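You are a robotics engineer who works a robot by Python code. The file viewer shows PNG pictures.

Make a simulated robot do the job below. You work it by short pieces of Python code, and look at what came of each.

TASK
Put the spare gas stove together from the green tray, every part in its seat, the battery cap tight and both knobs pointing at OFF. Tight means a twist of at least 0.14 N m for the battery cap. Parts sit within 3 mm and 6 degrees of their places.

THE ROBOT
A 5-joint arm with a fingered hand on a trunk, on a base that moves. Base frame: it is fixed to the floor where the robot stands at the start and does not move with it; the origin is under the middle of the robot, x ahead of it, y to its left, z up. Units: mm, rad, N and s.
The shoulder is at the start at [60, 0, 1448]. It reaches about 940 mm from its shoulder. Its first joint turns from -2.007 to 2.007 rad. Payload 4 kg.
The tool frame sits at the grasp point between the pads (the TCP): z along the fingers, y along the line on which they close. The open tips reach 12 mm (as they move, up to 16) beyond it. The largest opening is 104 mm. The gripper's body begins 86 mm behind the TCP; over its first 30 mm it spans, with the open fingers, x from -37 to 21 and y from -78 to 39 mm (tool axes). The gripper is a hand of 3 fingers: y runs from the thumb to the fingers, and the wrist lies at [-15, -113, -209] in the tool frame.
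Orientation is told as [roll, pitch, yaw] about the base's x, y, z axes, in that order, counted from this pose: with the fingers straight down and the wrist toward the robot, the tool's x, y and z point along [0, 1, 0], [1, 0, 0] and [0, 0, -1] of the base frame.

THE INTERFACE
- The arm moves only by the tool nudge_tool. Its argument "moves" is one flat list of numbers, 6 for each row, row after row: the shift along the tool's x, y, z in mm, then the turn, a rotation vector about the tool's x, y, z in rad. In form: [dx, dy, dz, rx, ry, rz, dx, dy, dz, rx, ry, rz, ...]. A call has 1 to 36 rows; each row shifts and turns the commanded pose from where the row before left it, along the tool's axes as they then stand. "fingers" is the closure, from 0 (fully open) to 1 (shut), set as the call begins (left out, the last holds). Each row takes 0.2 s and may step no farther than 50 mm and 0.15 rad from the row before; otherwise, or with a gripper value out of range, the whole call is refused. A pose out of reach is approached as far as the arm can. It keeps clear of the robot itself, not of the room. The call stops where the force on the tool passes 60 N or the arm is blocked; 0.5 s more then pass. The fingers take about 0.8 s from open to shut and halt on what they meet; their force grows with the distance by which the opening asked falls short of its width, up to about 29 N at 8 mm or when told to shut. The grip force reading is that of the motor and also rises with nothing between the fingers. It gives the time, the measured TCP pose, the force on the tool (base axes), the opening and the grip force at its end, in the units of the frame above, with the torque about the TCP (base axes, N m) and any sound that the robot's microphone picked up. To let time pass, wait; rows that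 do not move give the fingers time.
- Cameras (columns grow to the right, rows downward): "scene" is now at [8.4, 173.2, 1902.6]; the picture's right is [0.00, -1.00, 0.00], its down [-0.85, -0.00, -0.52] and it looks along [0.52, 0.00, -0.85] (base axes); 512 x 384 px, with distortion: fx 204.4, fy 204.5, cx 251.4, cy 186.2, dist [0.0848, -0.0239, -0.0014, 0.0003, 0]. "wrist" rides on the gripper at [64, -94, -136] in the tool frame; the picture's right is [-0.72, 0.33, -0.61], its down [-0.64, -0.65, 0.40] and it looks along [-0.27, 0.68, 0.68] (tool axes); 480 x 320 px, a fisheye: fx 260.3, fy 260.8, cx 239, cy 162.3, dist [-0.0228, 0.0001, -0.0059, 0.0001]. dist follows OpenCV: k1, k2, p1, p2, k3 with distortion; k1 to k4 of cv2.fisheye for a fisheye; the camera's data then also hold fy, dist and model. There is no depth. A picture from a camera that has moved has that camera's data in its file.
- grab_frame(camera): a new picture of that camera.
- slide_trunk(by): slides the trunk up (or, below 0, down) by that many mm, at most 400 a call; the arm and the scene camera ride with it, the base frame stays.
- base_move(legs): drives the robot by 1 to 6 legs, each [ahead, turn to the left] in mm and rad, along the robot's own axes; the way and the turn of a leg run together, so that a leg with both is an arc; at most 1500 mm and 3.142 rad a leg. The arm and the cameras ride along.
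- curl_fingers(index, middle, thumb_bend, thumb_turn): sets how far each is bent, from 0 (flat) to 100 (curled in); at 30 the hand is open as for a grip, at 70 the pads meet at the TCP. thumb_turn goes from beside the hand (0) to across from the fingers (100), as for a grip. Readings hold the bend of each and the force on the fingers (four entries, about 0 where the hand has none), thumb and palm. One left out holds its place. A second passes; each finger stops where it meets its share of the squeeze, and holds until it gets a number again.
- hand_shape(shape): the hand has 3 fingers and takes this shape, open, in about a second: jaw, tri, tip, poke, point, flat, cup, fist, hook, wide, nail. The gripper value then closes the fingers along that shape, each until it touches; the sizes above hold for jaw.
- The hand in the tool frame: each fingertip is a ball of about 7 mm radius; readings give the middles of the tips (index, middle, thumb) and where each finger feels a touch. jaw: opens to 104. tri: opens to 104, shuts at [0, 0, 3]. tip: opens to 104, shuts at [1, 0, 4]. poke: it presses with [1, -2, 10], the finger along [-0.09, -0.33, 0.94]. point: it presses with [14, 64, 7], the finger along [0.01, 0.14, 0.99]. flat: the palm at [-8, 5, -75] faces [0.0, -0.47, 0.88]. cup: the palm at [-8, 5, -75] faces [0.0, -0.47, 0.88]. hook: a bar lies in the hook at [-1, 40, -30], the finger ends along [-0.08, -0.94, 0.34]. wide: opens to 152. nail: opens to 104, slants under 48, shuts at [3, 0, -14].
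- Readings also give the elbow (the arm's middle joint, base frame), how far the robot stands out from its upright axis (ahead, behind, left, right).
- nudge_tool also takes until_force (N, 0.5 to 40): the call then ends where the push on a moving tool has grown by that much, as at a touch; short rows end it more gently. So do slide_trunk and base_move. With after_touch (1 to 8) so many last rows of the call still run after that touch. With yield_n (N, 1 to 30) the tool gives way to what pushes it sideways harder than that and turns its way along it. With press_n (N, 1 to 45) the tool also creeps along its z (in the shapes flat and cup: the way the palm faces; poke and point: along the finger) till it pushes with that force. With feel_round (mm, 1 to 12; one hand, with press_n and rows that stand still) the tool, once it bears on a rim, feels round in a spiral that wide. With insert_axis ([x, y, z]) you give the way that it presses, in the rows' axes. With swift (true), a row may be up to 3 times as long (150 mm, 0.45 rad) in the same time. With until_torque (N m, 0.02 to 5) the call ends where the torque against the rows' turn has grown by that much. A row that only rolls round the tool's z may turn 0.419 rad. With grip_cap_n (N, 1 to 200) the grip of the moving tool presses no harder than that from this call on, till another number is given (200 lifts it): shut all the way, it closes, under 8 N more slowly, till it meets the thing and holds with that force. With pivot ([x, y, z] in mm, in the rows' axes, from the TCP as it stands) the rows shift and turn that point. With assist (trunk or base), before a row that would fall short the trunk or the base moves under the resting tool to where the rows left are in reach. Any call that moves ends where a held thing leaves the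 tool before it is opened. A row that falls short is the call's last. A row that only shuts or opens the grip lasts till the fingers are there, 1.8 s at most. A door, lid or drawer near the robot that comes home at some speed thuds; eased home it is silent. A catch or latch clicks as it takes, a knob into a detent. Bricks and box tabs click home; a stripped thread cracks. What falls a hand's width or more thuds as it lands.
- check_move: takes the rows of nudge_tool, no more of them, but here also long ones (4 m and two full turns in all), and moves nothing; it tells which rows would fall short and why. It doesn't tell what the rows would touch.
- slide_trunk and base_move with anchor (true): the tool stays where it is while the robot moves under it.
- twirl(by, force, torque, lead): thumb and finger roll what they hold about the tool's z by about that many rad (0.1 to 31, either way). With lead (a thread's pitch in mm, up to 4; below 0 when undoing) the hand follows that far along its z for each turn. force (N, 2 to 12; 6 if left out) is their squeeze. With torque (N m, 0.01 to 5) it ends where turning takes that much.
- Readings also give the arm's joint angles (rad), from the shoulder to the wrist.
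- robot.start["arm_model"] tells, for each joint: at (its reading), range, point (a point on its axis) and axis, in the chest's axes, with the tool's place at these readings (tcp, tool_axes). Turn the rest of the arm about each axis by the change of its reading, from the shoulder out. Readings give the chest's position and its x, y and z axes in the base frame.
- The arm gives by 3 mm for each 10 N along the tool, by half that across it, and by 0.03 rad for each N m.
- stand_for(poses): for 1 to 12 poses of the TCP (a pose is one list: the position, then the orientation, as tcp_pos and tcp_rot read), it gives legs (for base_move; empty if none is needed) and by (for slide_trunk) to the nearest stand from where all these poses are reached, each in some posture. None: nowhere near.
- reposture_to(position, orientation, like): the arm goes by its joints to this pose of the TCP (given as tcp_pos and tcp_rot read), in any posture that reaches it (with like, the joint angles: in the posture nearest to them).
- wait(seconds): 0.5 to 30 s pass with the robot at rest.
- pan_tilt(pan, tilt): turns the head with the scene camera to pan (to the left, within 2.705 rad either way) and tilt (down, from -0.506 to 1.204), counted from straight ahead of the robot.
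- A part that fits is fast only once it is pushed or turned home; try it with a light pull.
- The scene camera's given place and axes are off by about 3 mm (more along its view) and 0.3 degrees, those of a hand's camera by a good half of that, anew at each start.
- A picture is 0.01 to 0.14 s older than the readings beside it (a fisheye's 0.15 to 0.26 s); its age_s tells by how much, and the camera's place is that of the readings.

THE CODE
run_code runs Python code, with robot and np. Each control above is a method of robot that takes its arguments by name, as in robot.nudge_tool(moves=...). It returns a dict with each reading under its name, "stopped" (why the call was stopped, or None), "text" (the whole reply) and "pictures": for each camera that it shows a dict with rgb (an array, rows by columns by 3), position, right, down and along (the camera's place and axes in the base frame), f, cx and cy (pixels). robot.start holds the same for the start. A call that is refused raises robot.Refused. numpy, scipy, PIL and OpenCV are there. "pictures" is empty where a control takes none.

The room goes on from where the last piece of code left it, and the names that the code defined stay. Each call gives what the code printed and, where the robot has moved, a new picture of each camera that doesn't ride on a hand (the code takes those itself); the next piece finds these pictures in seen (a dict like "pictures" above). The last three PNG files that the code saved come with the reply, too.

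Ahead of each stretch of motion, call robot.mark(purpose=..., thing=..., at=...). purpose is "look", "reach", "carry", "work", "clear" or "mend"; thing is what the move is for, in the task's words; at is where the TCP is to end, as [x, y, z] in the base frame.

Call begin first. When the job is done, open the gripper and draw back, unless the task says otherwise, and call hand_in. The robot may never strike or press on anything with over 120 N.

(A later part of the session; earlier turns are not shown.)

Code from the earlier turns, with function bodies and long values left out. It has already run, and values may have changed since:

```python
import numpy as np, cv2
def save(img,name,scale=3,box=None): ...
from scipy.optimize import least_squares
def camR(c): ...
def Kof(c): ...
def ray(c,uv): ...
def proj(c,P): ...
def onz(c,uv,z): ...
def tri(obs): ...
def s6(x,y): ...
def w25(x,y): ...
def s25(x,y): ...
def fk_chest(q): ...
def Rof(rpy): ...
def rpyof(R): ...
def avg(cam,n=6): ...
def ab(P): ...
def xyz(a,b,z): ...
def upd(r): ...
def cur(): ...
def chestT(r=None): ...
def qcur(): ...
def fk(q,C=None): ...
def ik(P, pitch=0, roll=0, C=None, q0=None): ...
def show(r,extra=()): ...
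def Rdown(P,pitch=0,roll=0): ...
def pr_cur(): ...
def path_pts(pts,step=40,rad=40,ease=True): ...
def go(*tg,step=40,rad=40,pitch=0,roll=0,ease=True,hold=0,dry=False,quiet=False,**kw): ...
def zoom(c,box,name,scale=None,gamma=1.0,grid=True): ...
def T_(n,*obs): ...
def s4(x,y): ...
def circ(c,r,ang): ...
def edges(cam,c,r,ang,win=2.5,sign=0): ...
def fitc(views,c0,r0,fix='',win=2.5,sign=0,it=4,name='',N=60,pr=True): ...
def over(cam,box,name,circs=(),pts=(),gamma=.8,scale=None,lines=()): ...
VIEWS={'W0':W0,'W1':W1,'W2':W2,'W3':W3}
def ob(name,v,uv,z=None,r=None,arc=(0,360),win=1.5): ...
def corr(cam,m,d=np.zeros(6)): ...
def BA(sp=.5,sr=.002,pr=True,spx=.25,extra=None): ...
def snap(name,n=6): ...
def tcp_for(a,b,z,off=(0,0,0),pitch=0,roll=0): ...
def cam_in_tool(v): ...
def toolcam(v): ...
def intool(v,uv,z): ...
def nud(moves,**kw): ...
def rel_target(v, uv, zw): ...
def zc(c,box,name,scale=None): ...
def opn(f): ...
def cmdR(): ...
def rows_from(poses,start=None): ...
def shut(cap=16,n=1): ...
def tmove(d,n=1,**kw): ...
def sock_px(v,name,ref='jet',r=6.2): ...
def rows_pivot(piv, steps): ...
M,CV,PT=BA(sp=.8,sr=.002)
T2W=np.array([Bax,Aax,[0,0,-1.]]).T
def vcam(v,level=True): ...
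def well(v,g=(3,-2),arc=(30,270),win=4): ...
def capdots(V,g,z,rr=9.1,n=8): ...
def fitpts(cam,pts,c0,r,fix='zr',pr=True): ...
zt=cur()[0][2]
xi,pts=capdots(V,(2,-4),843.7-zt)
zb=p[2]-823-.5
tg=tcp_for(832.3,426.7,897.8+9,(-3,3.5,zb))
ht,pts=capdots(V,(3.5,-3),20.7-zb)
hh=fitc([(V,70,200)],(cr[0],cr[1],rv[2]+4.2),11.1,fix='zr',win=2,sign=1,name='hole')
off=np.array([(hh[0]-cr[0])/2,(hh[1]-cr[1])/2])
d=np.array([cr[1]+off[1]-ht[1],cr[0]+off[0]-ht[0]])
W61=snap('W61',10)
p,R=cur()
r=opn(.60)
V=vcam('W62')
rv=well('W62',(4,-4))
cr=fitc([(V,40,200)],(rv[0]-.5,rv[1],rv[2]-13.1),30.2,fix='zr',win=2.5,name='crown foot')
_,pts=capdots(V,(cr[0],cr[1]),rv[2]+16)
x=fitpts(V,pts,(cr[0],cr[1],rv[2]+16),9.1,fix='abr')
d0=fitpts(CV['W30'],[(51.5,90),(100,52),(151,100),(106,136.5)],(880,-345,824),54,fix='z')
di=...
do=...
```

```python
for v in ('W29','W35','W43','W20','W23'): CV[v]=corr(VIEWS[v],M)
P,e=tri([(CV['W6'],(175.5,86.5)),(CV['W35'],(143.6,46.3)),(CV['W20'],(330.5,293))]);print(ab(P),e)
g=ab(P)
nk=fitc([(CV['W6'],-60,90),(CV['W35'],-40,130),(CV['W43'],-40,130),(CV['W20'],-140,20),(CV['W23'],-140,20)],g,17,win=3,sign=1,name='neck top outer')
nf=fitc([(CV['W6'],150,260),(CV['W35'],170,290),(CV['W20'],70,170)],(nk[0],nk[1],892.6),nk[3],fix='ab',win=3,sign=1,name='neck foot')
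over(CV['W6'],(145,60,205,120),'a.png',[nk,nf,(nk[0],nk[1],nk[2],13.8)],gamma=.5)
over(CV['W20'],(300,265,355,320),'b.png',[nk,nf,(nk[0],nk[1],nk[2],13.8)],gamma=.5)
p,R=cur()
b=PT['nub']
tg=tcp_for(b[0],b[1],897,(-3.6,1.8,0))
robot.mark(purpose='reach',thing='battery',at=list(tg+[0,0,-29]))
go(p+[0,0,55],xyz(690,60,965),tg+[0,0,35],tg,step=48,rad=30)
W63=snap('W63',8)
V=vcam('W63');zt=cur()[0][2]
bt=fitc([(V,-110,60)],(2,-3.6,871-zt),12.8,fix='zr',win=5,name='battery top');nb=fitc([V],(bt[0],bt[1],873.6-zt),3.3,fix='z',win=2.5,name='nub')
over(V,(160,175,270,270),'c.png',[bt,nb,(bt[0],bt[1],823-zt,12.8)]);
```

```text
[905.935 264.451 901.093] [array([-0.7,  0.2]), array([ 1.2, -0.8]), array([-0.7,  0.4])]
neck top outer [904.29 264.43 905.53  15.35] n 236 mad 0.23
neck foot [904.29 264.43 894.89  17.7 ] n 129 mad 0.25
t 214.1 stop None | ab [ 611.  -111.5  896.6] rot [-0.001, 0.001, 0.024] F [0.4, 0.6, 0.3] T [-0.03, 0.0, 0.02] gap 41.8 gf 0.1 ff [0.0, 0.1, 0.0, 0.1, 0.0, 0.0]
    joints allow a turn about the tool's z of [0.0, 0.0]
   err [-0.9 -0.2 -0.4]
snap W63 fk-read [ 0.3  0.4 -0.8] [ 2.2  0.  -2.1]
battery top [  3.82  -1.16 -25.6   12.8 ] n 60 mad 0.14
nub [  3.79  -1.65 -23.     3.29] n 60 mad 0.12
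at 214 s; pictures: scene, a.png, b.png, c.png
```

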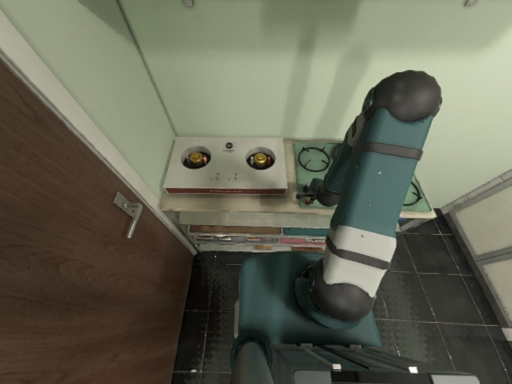

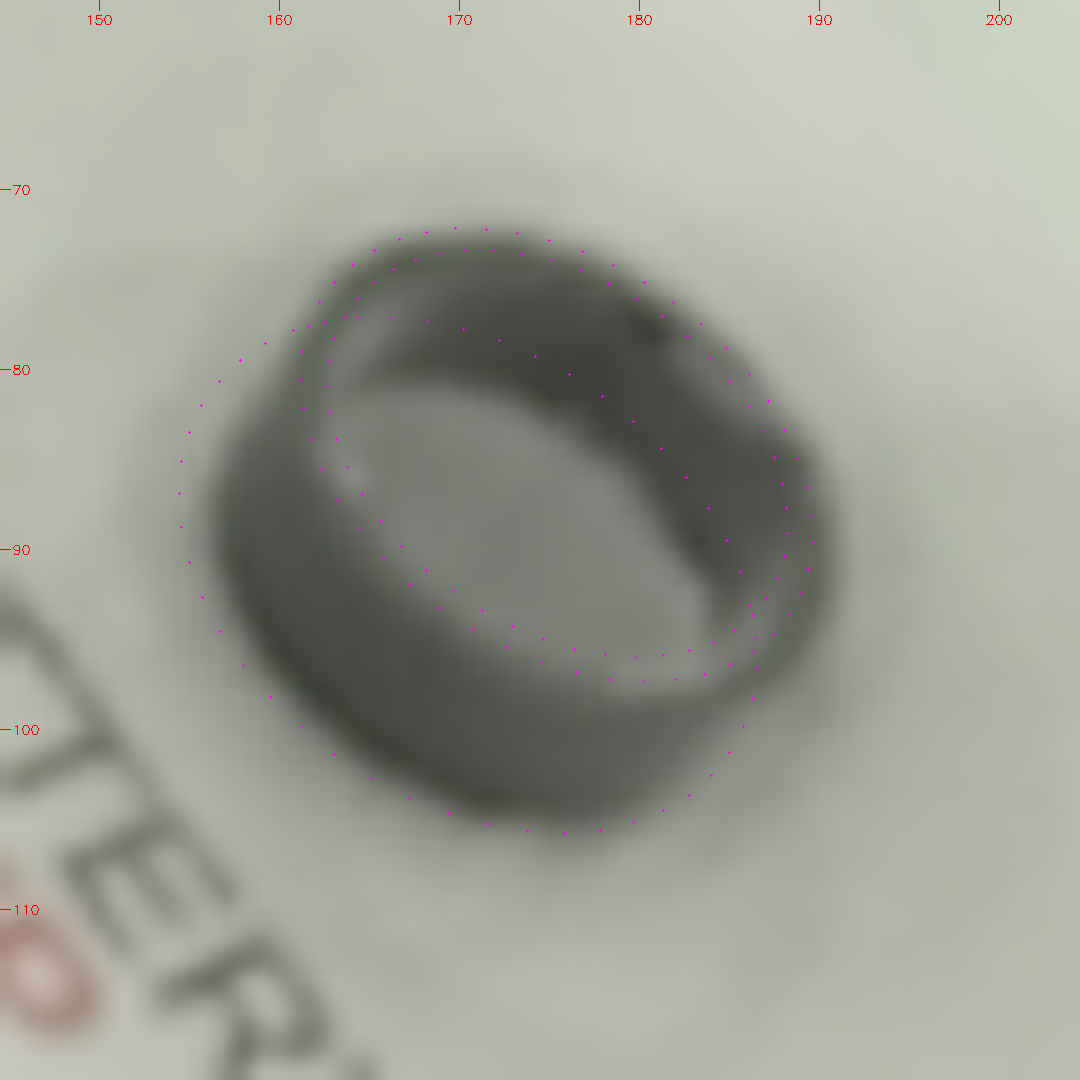

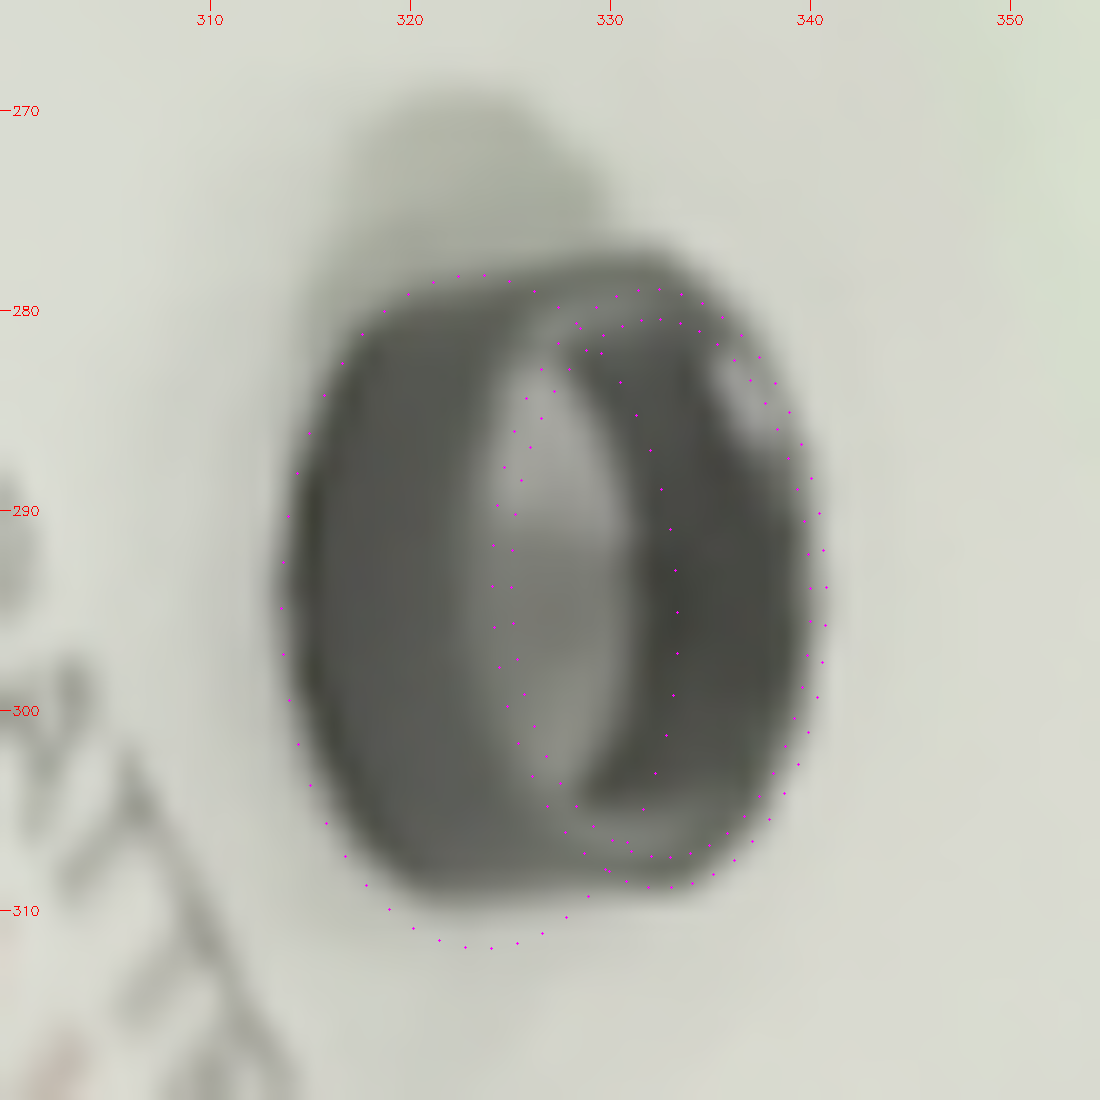

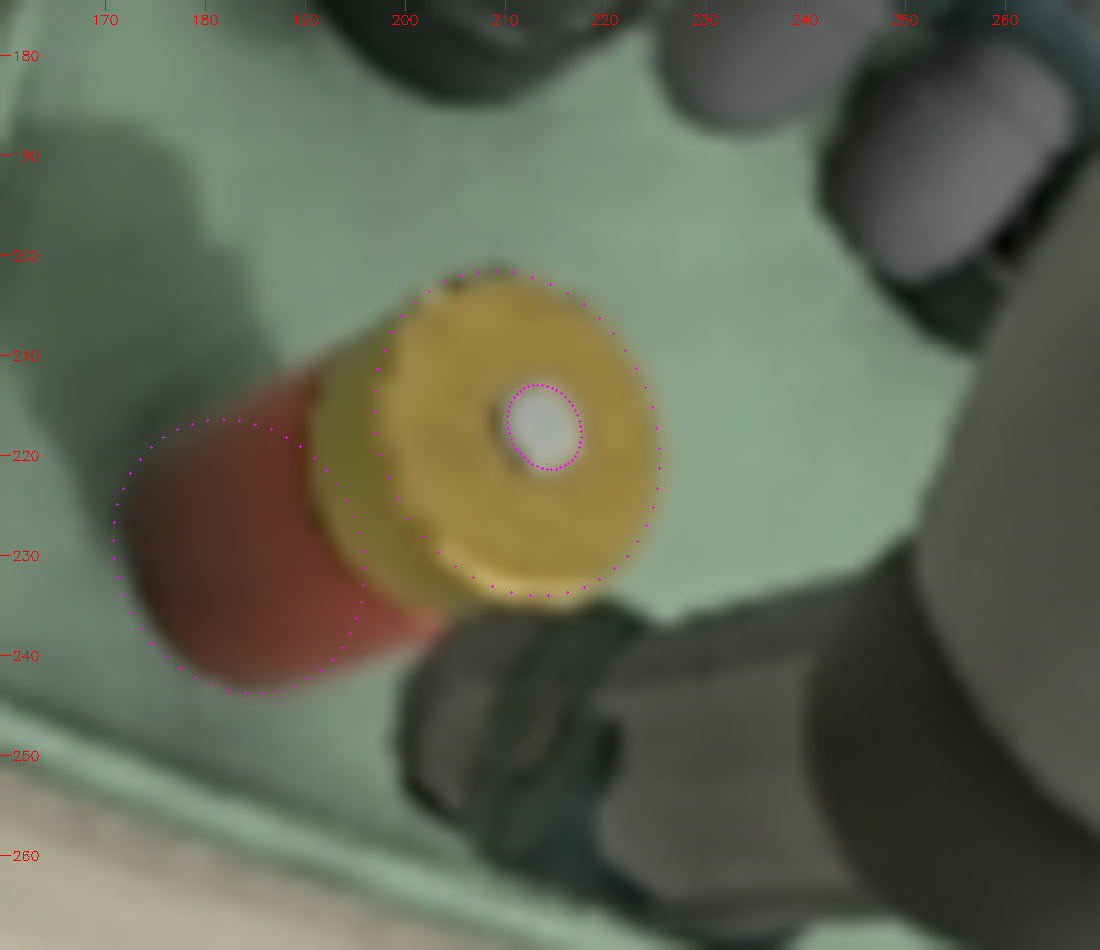

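```python
p,R=cur()
d=R@np.array([bt[1]+3.6,bt[0]-1.8,0])
r=go(p+d+[0,0,-10],p+d+[0,0,869-zt],step=9,rad=3,ease=False)
W64=snap('W64',8)
V=vcam('W64');zt=cur()[0][2]
nb=fitc([V],(2,-3.6,873.6-zt),3.3,fix='zr',win=4,name='nub')
assert np.hypot(nb[0]-2,nb[1]+3.6)<3.5 and 866<zt<871.5
r=shut(16,3);assert r['grasp_force']>6
p,R=cur();zb=p[2]-823-.5
tg=tcp_for(904.3,264.4,905+10,(-3,3,zb))
robot.mark(purpose='carry',thing='battery',at=list(tg+[0,0,-40]))
r=go(p+[0,0,14],step=7,ease=False)
assert r['grasp_force']>6 and r['finger_gap']>12
p,R=cur()
go(p+[0,0,95],xyz(725,175,975),step=45,rad=50)
W65=snap('W65',16)
save(W65['rgb'],'b.png',3)
for i,P in enumerate([(700,229,900),(700,313,900)]):
    u=proj(W65,xyz(*P));print(u);zoom(W65,(max(0,int(u[0])-30),max(0,int(u[1])-30),int(u[0])+30,int(u[1])+30),'ac'[i]+'.png',gamma=.9)
```

```text
t 215.5 stop None | ab [ 613.1 -110.9  868.8] rot [0.003, 0.003, 0.023] F [0.4, -0.6, 1.2] T [0.0, 0.0, 0.01] gap 41.8 gf 0.1 ff [0.0, 0.0, 0.0, 0.0, 0.1, 0.1]
    joints allow a turn about the tool's z of [0.0, 0.0]
   err [-0.1 -1.3 -0.2]
snap W64 fk-read [-0.8  1.7 -0.9] [ 0.1 -1.   2.6]
nub [ 1.46 -3.19  4.8   3.3 ] n 60 mad 0.09
t 217.4 stop None | ab [ 613.1 -110.9  868.5] rot [0.003, 0.003, 0.023] F [0.4, -0.5, -0.7] T [0.02, 0.02, 0.02] gap 19.1 gf 12.7 ff [7.3, 4.8, 0.0, 0.0, 10.5, 0.0]
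    mean force [0.02, -0.11, 0.02]
    touch [[3.1, 10.9, 3.7], [-7.9, 11.4, 4.6], [-0.7, -13.8, 2.4]]
    joints allow a turn about the tool's z of [0.0, 0.0]
   tips [[6.2, 14.6, 4.7], [-10.9, 15.3, 3.7], [-0.1, -18.5, 1.9]]
t 218.3 stop None | ab [ 613.4 -109.7  882.1] rot [0.003, 0.003, 0.023] F [-0.6, 0.1, -0.4] T [0.0, -0.02, 0.0] gap 16.8 gf 15.6 ff [9.5, 5.8, 0.0, 0.0, 13.7, 0.0]
    touch [[3.4, 11.3, 3.9], [-8.5, 11.6, 4.3], [-1.5, -12.7, 3.1]]
    joints allow a turn about the tool's z of [0.0, 0.0]
   err [-0.1  1.2 -0.4]
t 221.1 stop None | ab [725.8 173.7 974.6] rot [0.001, 0.002, 0.628] F [0.3, -0.3, -1.1] T [0.03, -0.03, 0.01] gap 17.7 gf 16.0 ff [10.3, 6.2, 0.0, 0.0, 14.5, 0.0]
    touch [[2.9, 10.6, 4.1], [-9.5, 11.2, 3.9], [-0.1, -12.9, 1.8]]
    joints allow a turn about the tool's z of [0.0, 0.0]
   err [ 1.1 -1.  -0.4]
snap W65 fk-read [-1.7  1.3 -0.7] [-0.1  1.3  1.2]
[123.391 196.216]
[ 78.704 118.032]
at 221 s; pictures: scene, b.png, a.png, c.png
```

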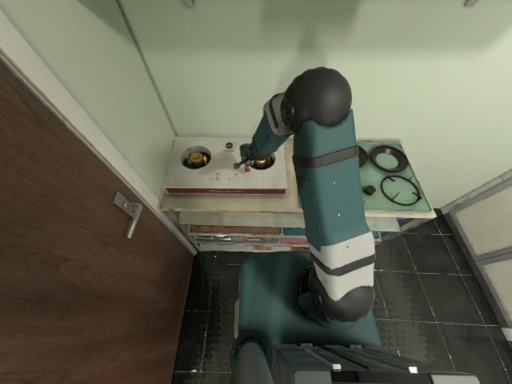

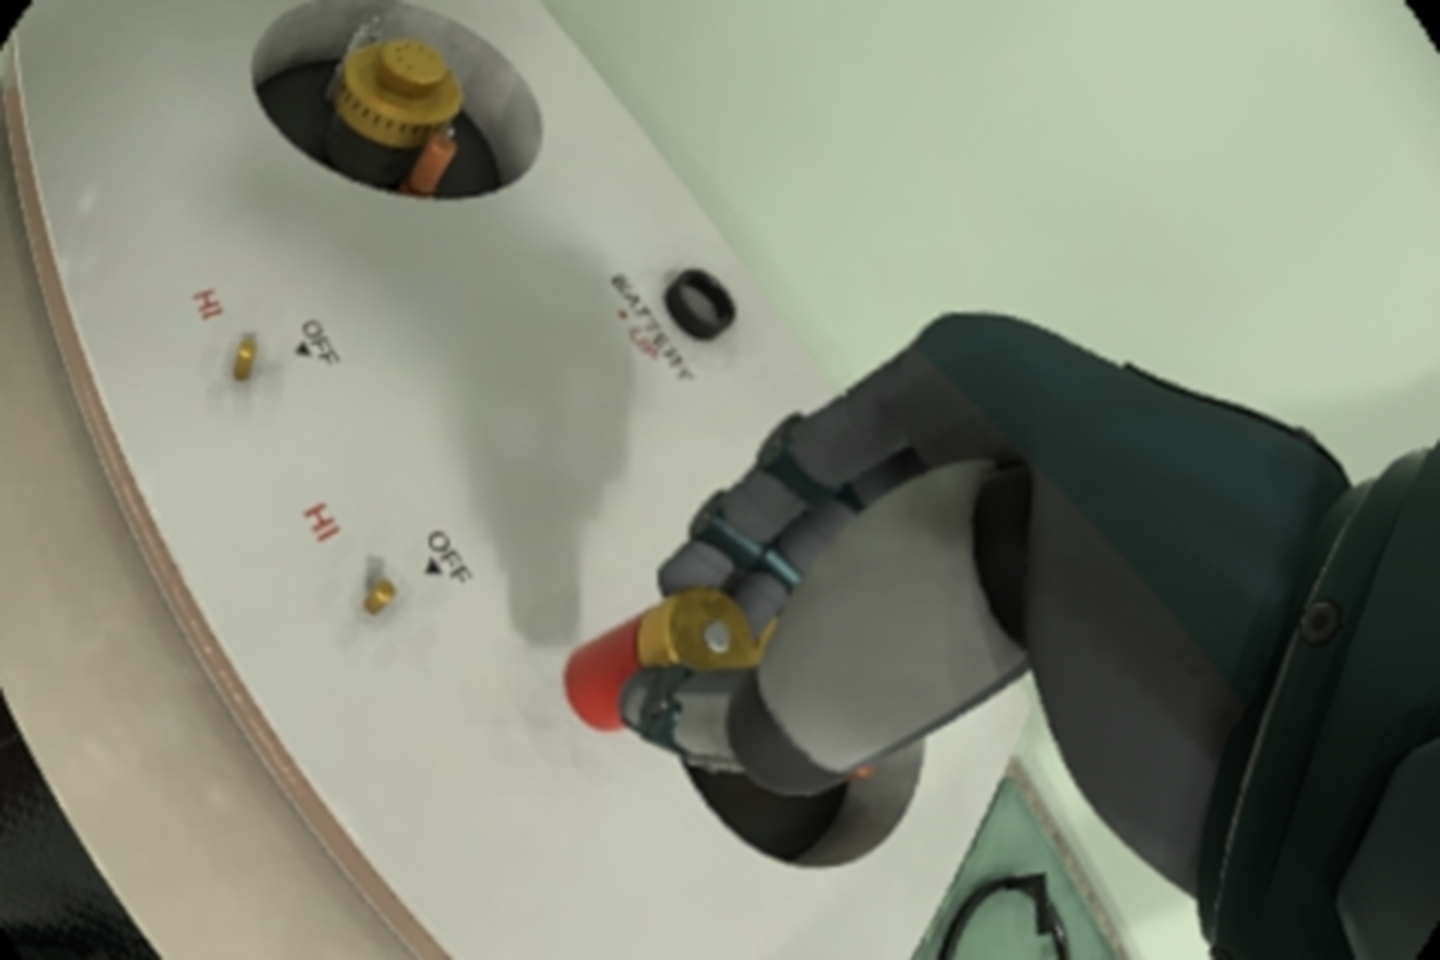

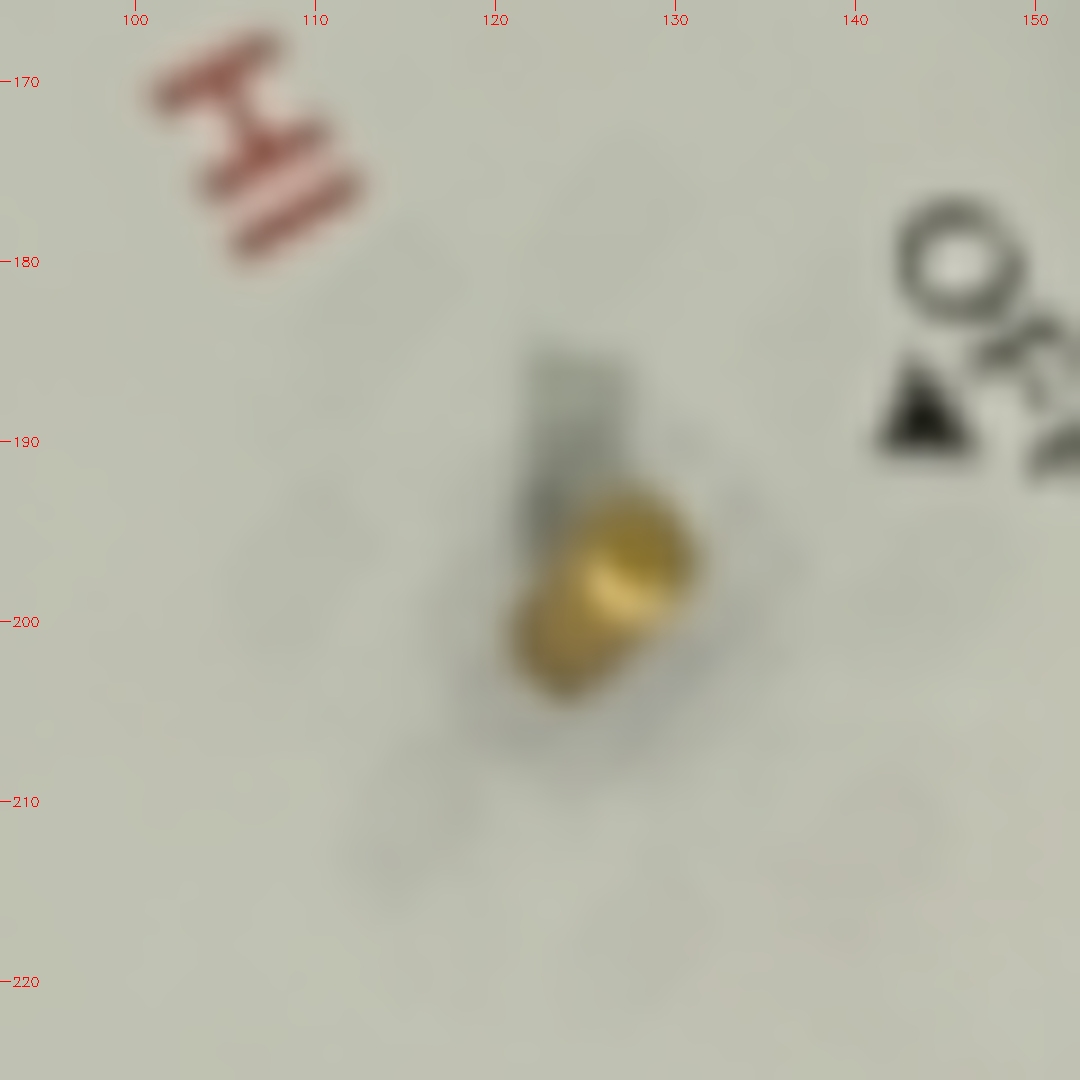

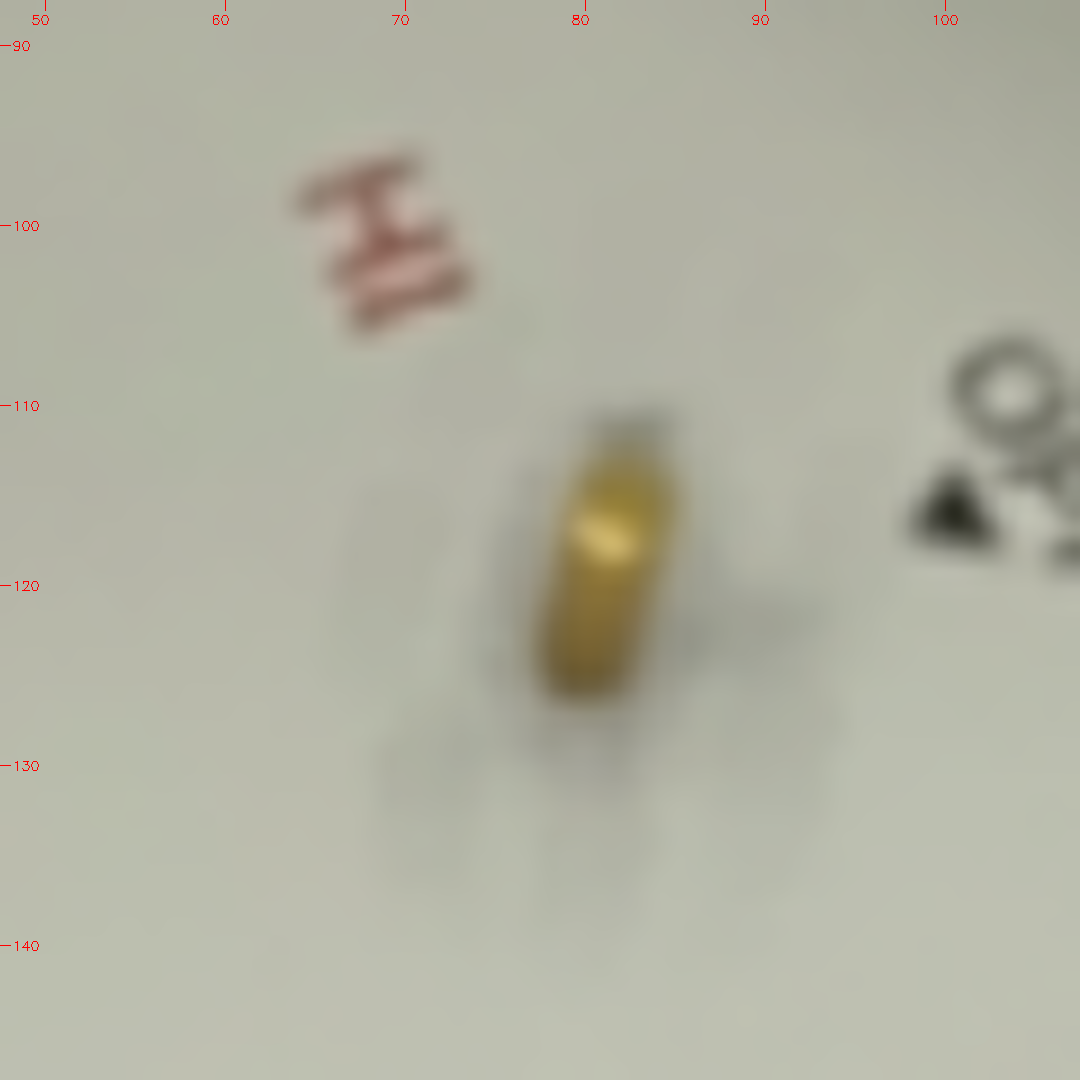

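```python
p,R=cur()
go(tg+[0,0,18],tg,step=42,rad=18)
W66=snap('W66',14)
V=vcam('W66');zt=cur()[0][2]
nb=fitc([V],(3,-3.6,50.6-zb),3.3,fix='zr',win=4,name='nub')
bb=fitc([(V,50,110)],(nb[0],nb[1],-zb),12.8,fix='zr',win=2,name='battery foot')
nf=fitc([(V,70,210)],(3,-3,892.6-zt),16.2,fix='zr',win=4,sign=1,name='neck foot')
over(V,(160,190,250,270),'a.png',[nb,bb,nf,(nf[0],nf[1],905-zt,16.2)],gamma=.6);save(W66['rgb'],'b.png',3)
```

```text
t 223.1 stop None | ab [900.8 267.  960.3] rot [0.002, -0.001, 0.666] F [0.6, 0.4, -1.0] T [0.03, -0.01, -0.04] gap 17.9 gf 15.5 ff [10.2, 7.6, 0.1, 0.0, 14.9, 0.0]
    touch [[3.5, 10.4, 4.4], [-8.6, 10.6, 3.5], [-0.7, -13.0, 2.5]]
    joints allow a turn about the tool's z of [0.0, 0.0]
   err [0.1 1.  0.3]
snap W66 fk-read [-0.3 -0.3 -1.8] [-2.6  1.9 -0.1]
nub [ 0.94 -4.35  5.6   3.3 ] n 60 mad 0.2
battery foot [  3.03  -5.15 -45.    12.8 ] n 57 mad 0.25
neck foot [  5.15  -2.03 -67.7   16.2 ] n 57 mad 0.07
at 223 s; pictures: scene, a.png, b.png
```

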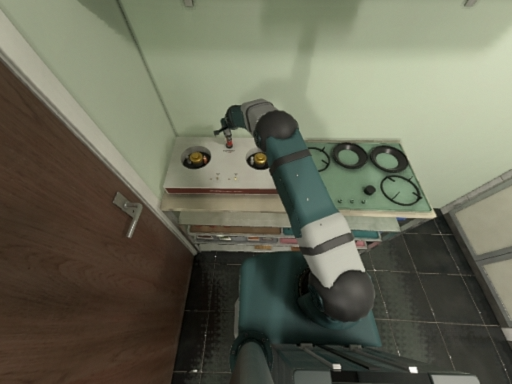

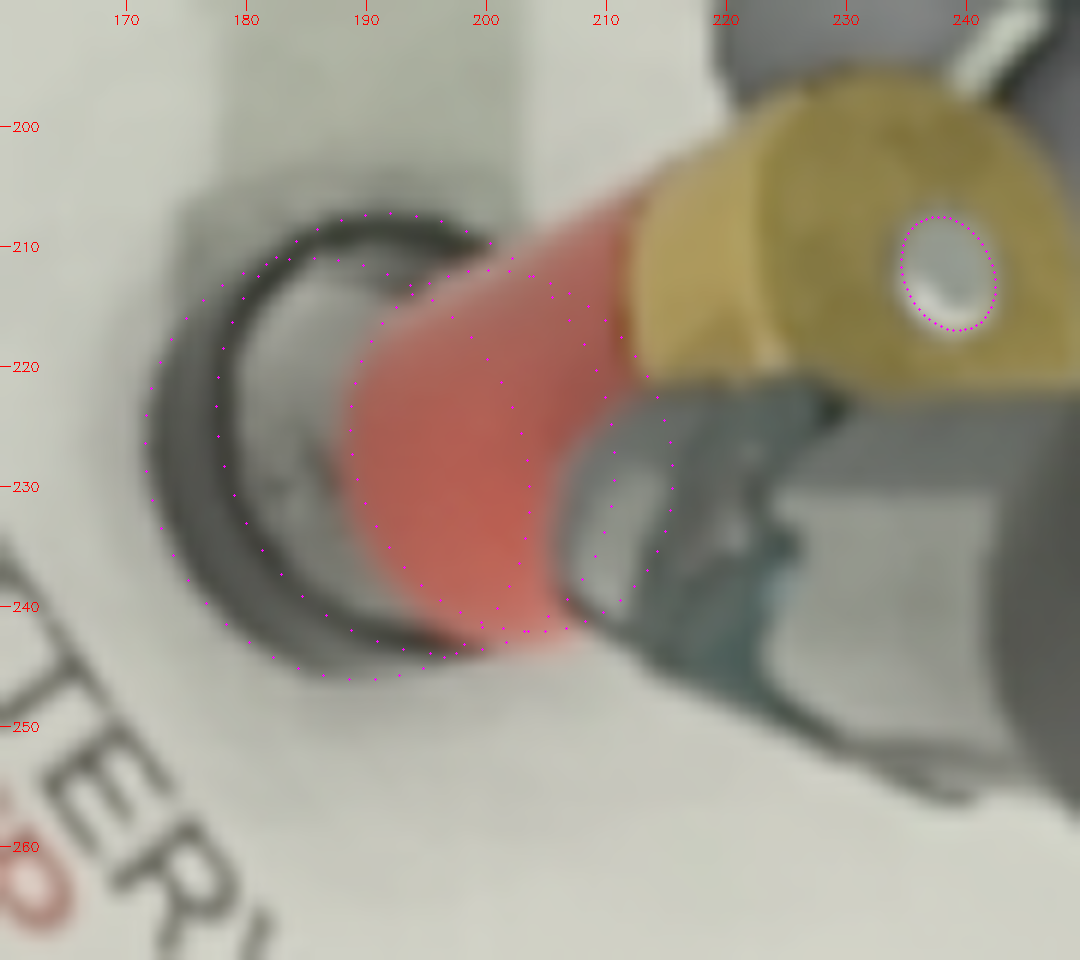

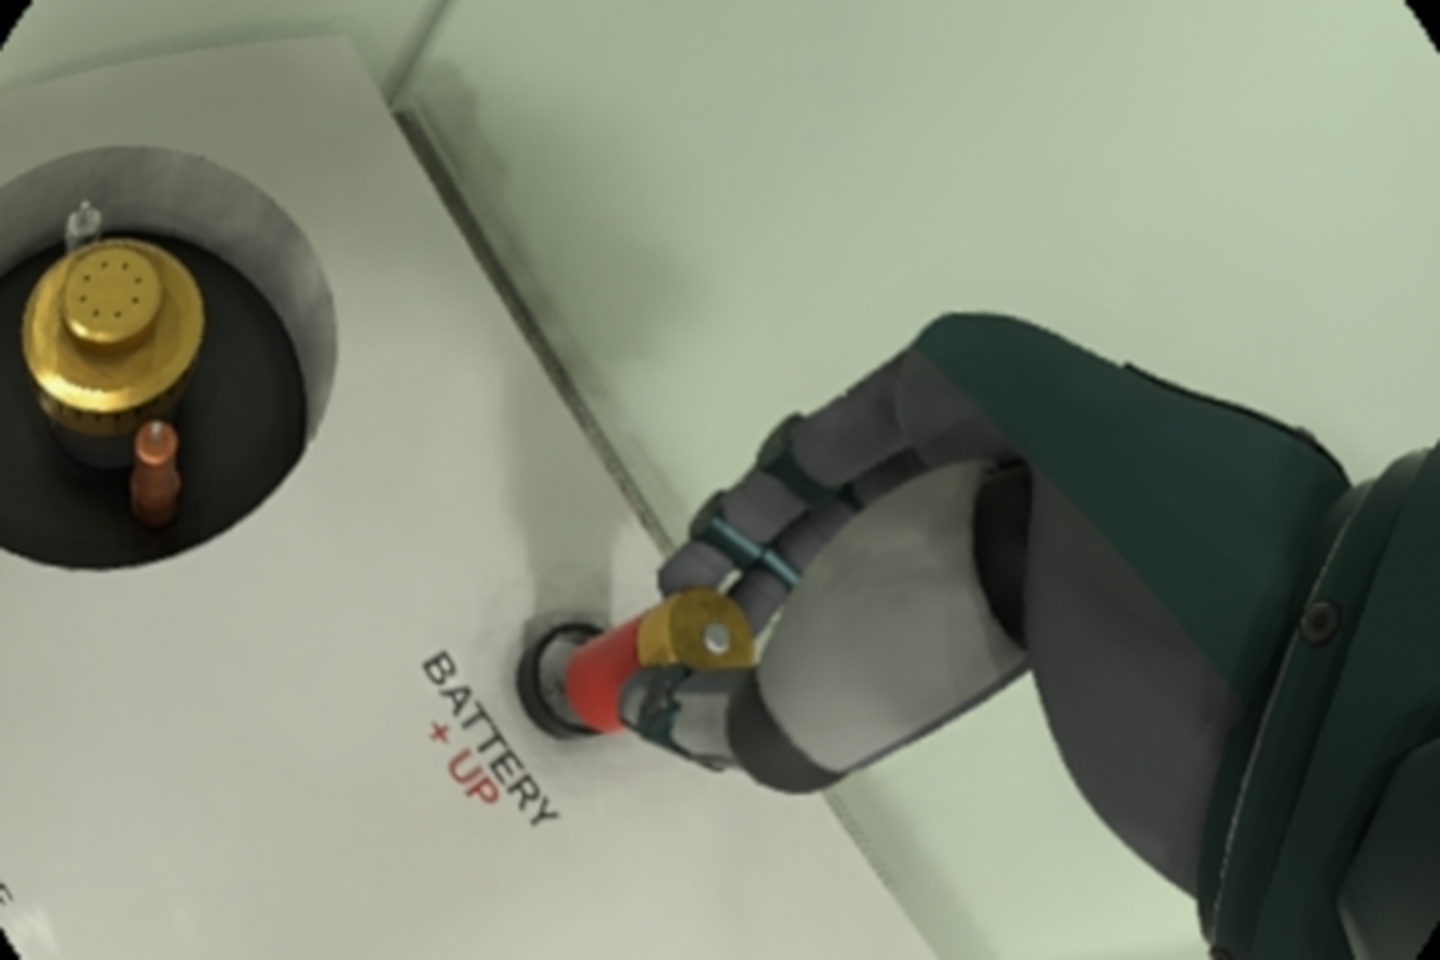

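```python
p,R=cur();Lw=T2W@(R.T@(xyz(832.5,426.6,892.6)-p));Lw=ab(Lw)
rv=fitc([(V,-170,10)],Lw,75.07,fix='r',win=4,name='left rim',N=120,it=5);print(Lw)
bb=fitpts(V,[(187.7,226),(189,219.8),(190,235),(195,241.3),(203,244)],(1,-5,-zb),12.8)
nf=fitc([(V,70,210)],(5,-2,rv[2]),16.2,fix='zr',win=2,sign=1,name='neck foot')
d=np.array([nf[1]-bb[1],nf[0]-bb[0]]);gap=-(rv[2]+12.4)-zb;print(d,gap)
tmove([d[0]*.9,d[1]*.9,gap-3],2)
W67=snap('W67',12);V=vcam('W67');p,R=cur();Lw=ab(T2W@(R.T@(xyz(832.5,426.6,892.6)-p)))
rv=fitc([(V,-170,10)],Lw,75.07,fix='r',win=4,name='left rim',N=120,it=5)
nf=fitc([(V,70,210)],(bb[0],bb[1],rv[2]),16.2,fix='zr',win=3,sign=1,name='neck foot')
d=np.array([nf[1]-bb[1],nf[0]-bb[0]]);gap=-(rv[2]+12.4)-zb;print(d,gap)
over(V,(160,190,250,270),'a.png',[bb,nf,(nf[0],nf[1],rv[2]+12.4,16.2)],gamma=.6);
```

```text
left rim [ -2.94 174.59 -67.3   75.07] n 109 mad 0.09
[ -4.318 173.411 -68.043]
fitpts [  1.2   -5.03 -45.    12.8 ] [-0.   0.2 -0.2  0.1  0.1]
neck foot [  4.98  -1.92 -67.3   16.2 ] n 57 mad 0.12
[3.109 3.777] 9.895134364116764
t 224.0 stop None | ab [902.4 270.3 951.9] rot [0.002, -0.001, 0.668] F [0.3, -0.5, -1.0] T [-0.01, 0.03, 0.0] gap 17.9 gf 16.6 ff [10.4, 7.7, 0.1, 0.1, 14.9, 0.0]
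    touch [[2.3, 10.2, 3.4], [-9.1, 10.7, 2.6], [-0.1, -12.9, 1.4]]
    joints allow a turn about the tool's z of [0.0, 0.0]
snap W67 fk-read [-0.4  0.6  1.2] [-0.1  1.6 -0.4]
left rim [ -5.83 172.3  -60.85  75.07] n 110 mad 0.1
neck foot [  1.97  -4.38 -60.85  16.2 ] n 57 mad 0.14
[0.648 0.766] 3.45294190341658
at 224 s; pictures: scene, a.png
```

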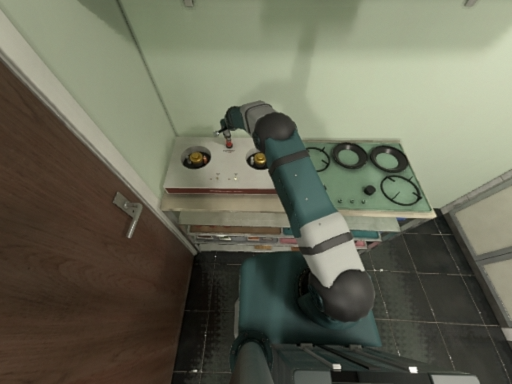

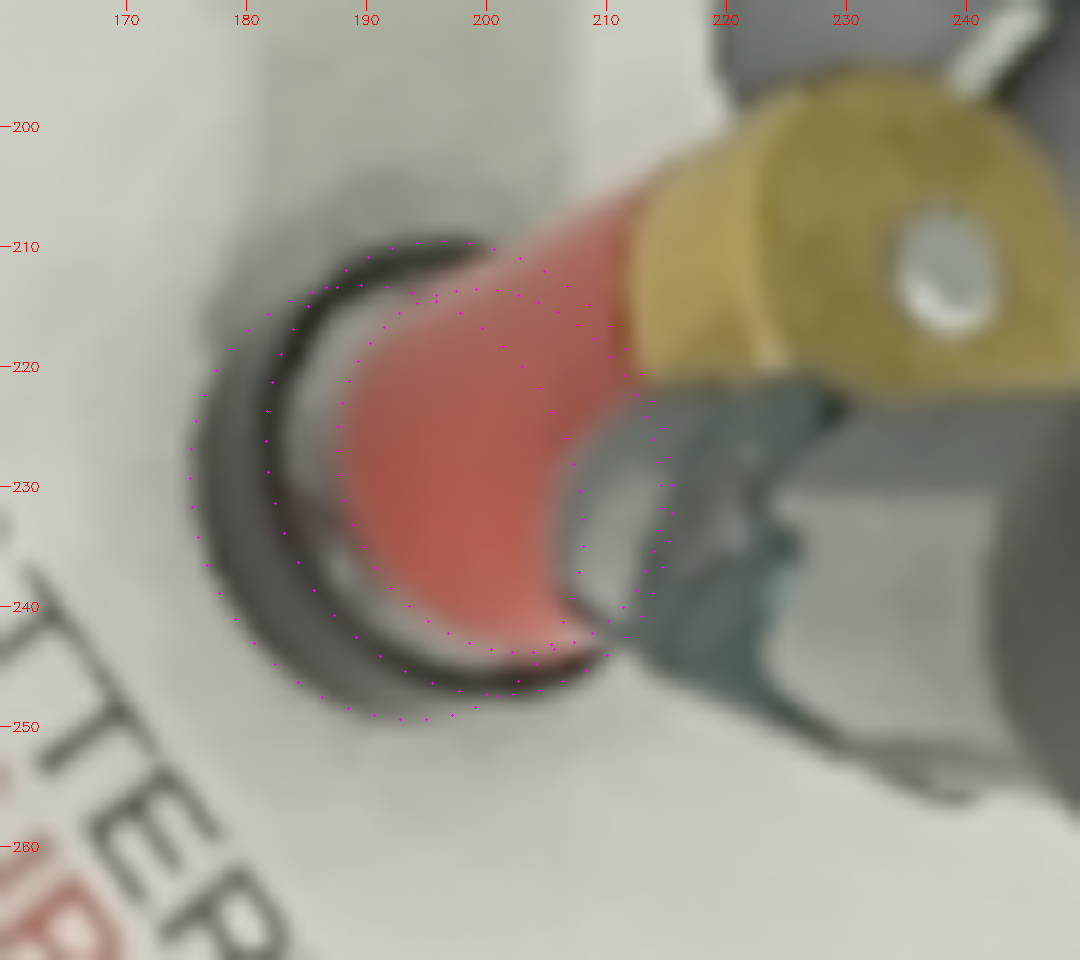

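```python
r=nud([.5,.6,2,0,0,0]+[0,0,2,0,0,0]*3+[0,0,4,0,0,0]*5+[0,0,2,0,0,0]*8,until_force=4)
print('battery foot z',cur()[0][2]-zb)
W68=snap('W68',10);zoom(W68,(160,180,270,275),'a.png',gamma=.6);
```

```text
t 227.8 stop stopped in row 17: the force on the tool changed by as much as was asked; the commanded pose now lies on the row's line, as far along as the tool got | ab [904.1 271.  917.2] rot [0.004, -0.001, 0.668] F [0.1, 0.3, 1.0] T [-0.01, 0.0, 0.0] gap 18.2 gf 15.9 ff [7.8, 7.8, 0.0, 0.1, 14.2, 0.0]
    touch [[3.9, 10.1, 4.2], [-8.7, 11.3, 5.1], [-1.9, -13.4, 4.0]]
    joints allow a turn about the tool's z of [0.0, 0.0]
    stopped in row 17 the force on the tool changed by as much as was asked; the commanded pose now lies on the row's line, as far along as the tool got
battery foot z 872.2
snap W68 fk-read [-1.8  1.4 -1.1] [-1.4  0.1  1.6]
at 228 s; pictures: scene, a.png
```

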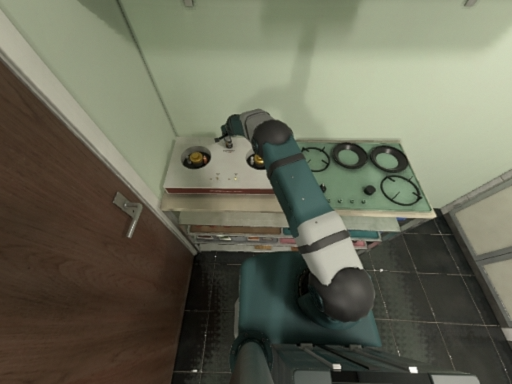

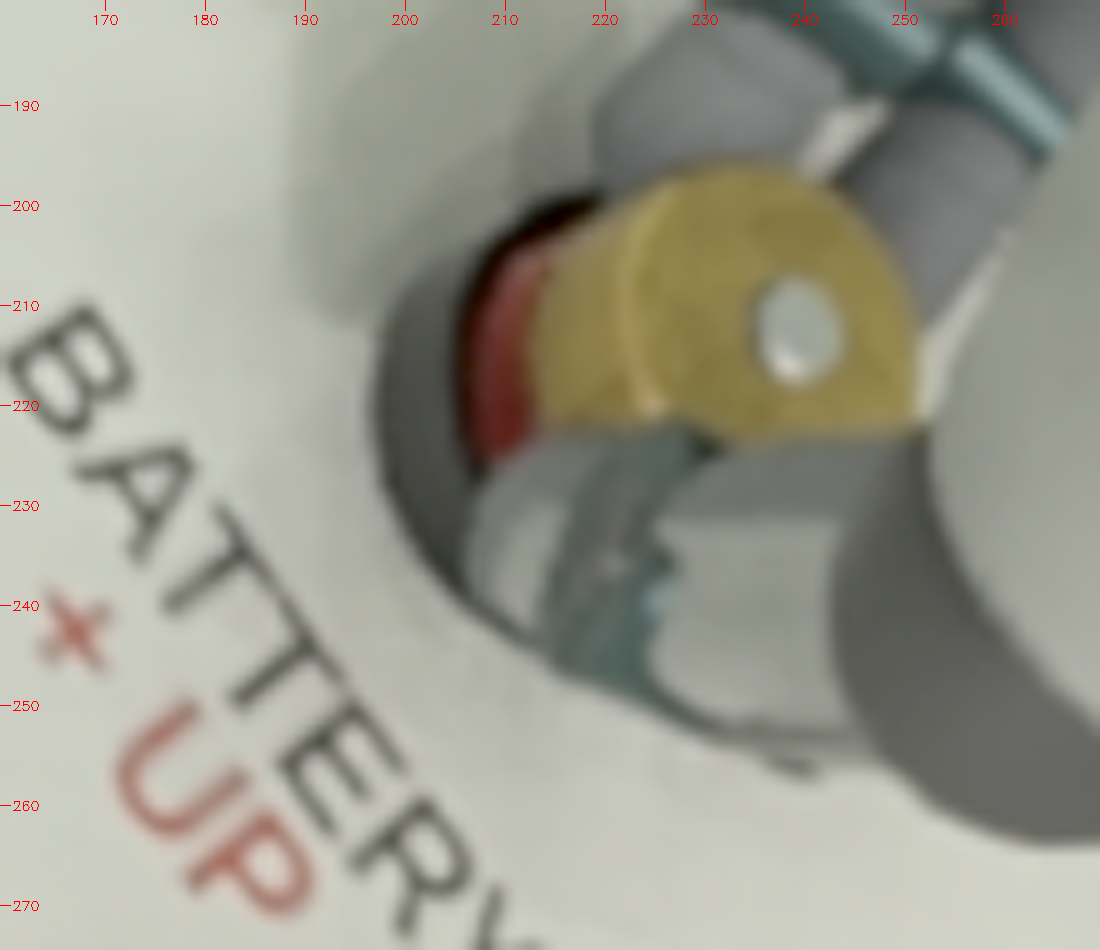

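```python
p,R=cur()
robot.mark(purpose='clear',thing='battery',at=list(p+[0,0,40]))
r=opn(.55);show(r)
W69=snap('W69',10);V=vcam('W69');zt=cur()[0][2]
nf=fitc([(V,70,180)],(1,-5,892.6-zt),16.2,fix='zr',win=3,sign=1,name='neck foot')
over(V,(170,170,270,270),'a.png',[nf,(nf[0],nf[1],905-zt,16.2)],[(nf[0],nf[1],z-zt) for z in(900,905,910,915,920)],gamma=.6);
```

```text
t 229.0 stop None | ab [904.  271.  916.8] rot [0.004, -0.001, 0.668] F [-0.3, -0.1, -0.4] T [0.0, 0.01, 0.0] gap 47.7 gf 0.1 ff [0.0, 0.0, 0.0, 0.1, 0.0, 0.1]
    mean force [-0.23, -0.14, 0.54]
    joints allow a turn about the tool's z of [0.0, 0.0]
snap W69 fk-read [-1.5  1.4 -0.8] [-1.5  0.2  1.5]
neck foot [  1.1   -5.26 -24.2   16.2 ] n 60 mad 0.11
at 229 s; pictures: scene, a.png
```

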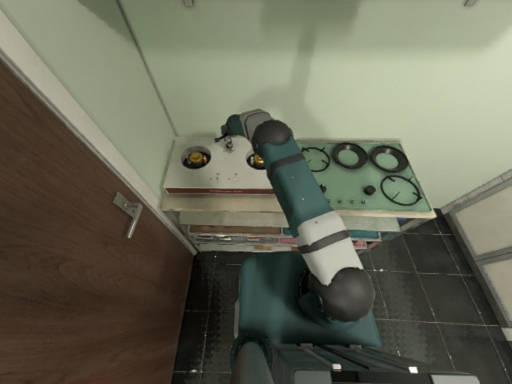

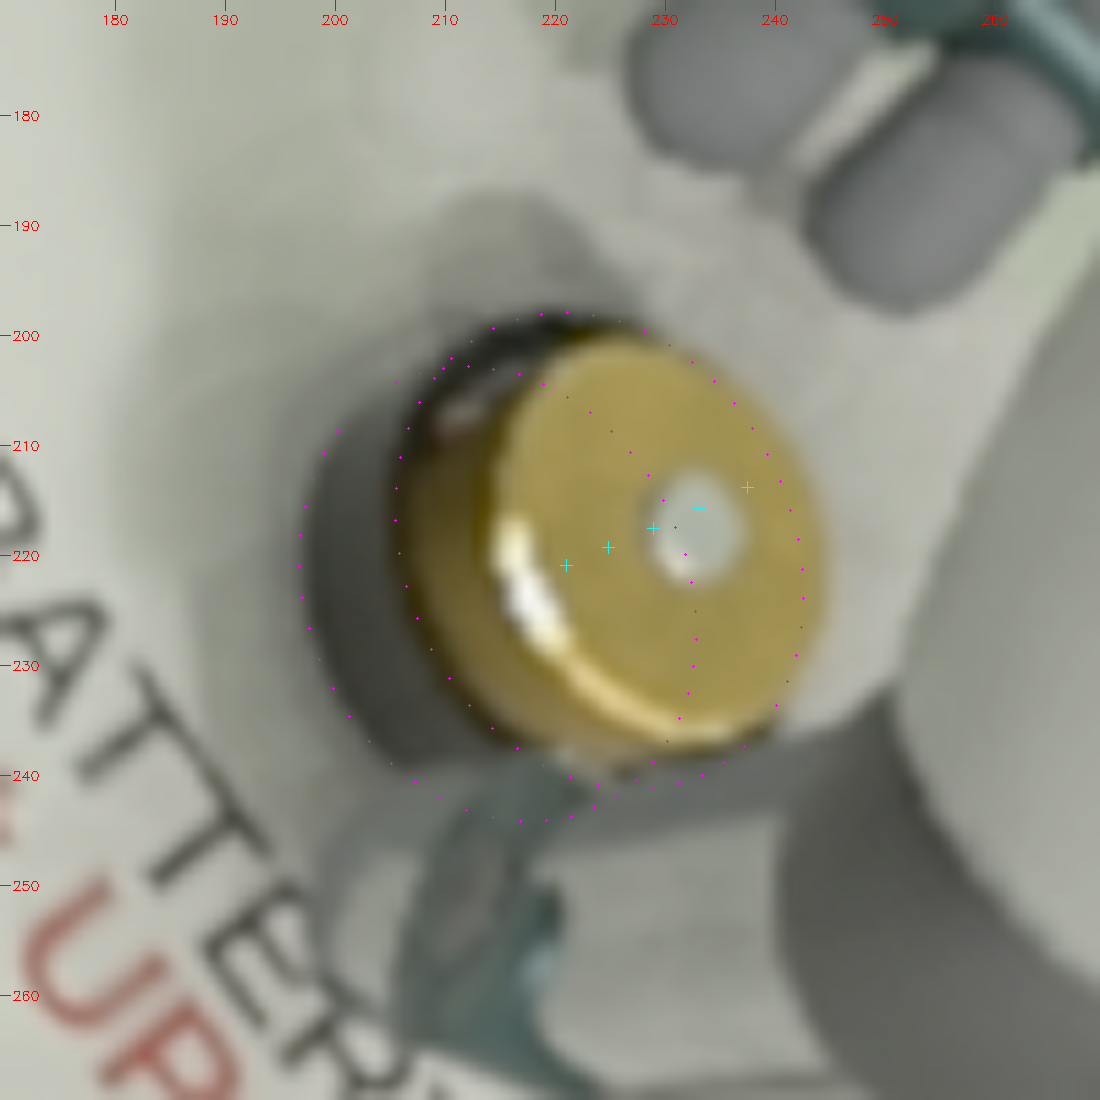

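```python
p,R=cur()
y=PT['cap']
tg=tcp_for(y[0],y[1],878,(0,1.5,0))
robot.mark(purpose='reach',thing='battery cap',at=list(tg+[0,0,-35]))
go(p+[0,0,45],xyz(775,-60,955),tg+[0,0,35],tg,step=48,rad=30)
r=upd(robot.hand_shape(shape='tip'));show(r);print(r['fingertips'],r['bend'])
W70=snap('W70',8)
V=vcam('W70');zt=cur()[0][2]
ct=fitc([(V,-120,60)],(1.5,0,847.8-zt),19,fix='z',win=5,sign=1,name='cap top')
cb=fitc([(V,70,200)],(ct[0],ct[1],823-zt),ct[3],fix='abr',win=3,sign=1,name='cap foot')
over(V,(150,170,270,280),'a.png',[ct,cb],gamma=.6);save(W70['rgb'],'b.png',3)
```

```text
t 233.5 stop None | ab [ 673.6 -409.   878.2] rot [-0.001, 0.0, -0.44] F [-0.9, -0.7, 1.1] T [0.0, -0.01, -0.03] gap 47.8 gf 0.0 ff [0.0, 0.1, 0.0, 0.0, 0.0, 0.0]
    joints allow a turn about the tool's z of [0.0, 0.0]
   err [-1.4 -1.3  0.2]
t 234.4 stop None | ab [ 673.6 -408.9  878.3] rot [-0.001, 0.0, -0.44] F [0.3, -0.6, 0.5] T [-0.04, 0.01, -0.03] gap 91.7 gf 0.1 ff [0.0, 0.0, 0.0, 0.0, 0.0, 0.1]
[[1.4, 58.8, 2.4], [-10.1, -4.2, -42.6], [0.0, -58.7, 0.6]] [30.0, 90.0, 35.0, 98.0]
snap W70 fk-read [ 0.4  2.5 -1.1] [-1.  -0.5  0. ]
cap top [  3.96   0.81 -30.5   20.95] n 60 mad 0.1
cap foot [  3.96   0.81 -55.31  20.95] n 60 mad 0.14
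at 236 s; pictures: scene, a.png, b.png
```

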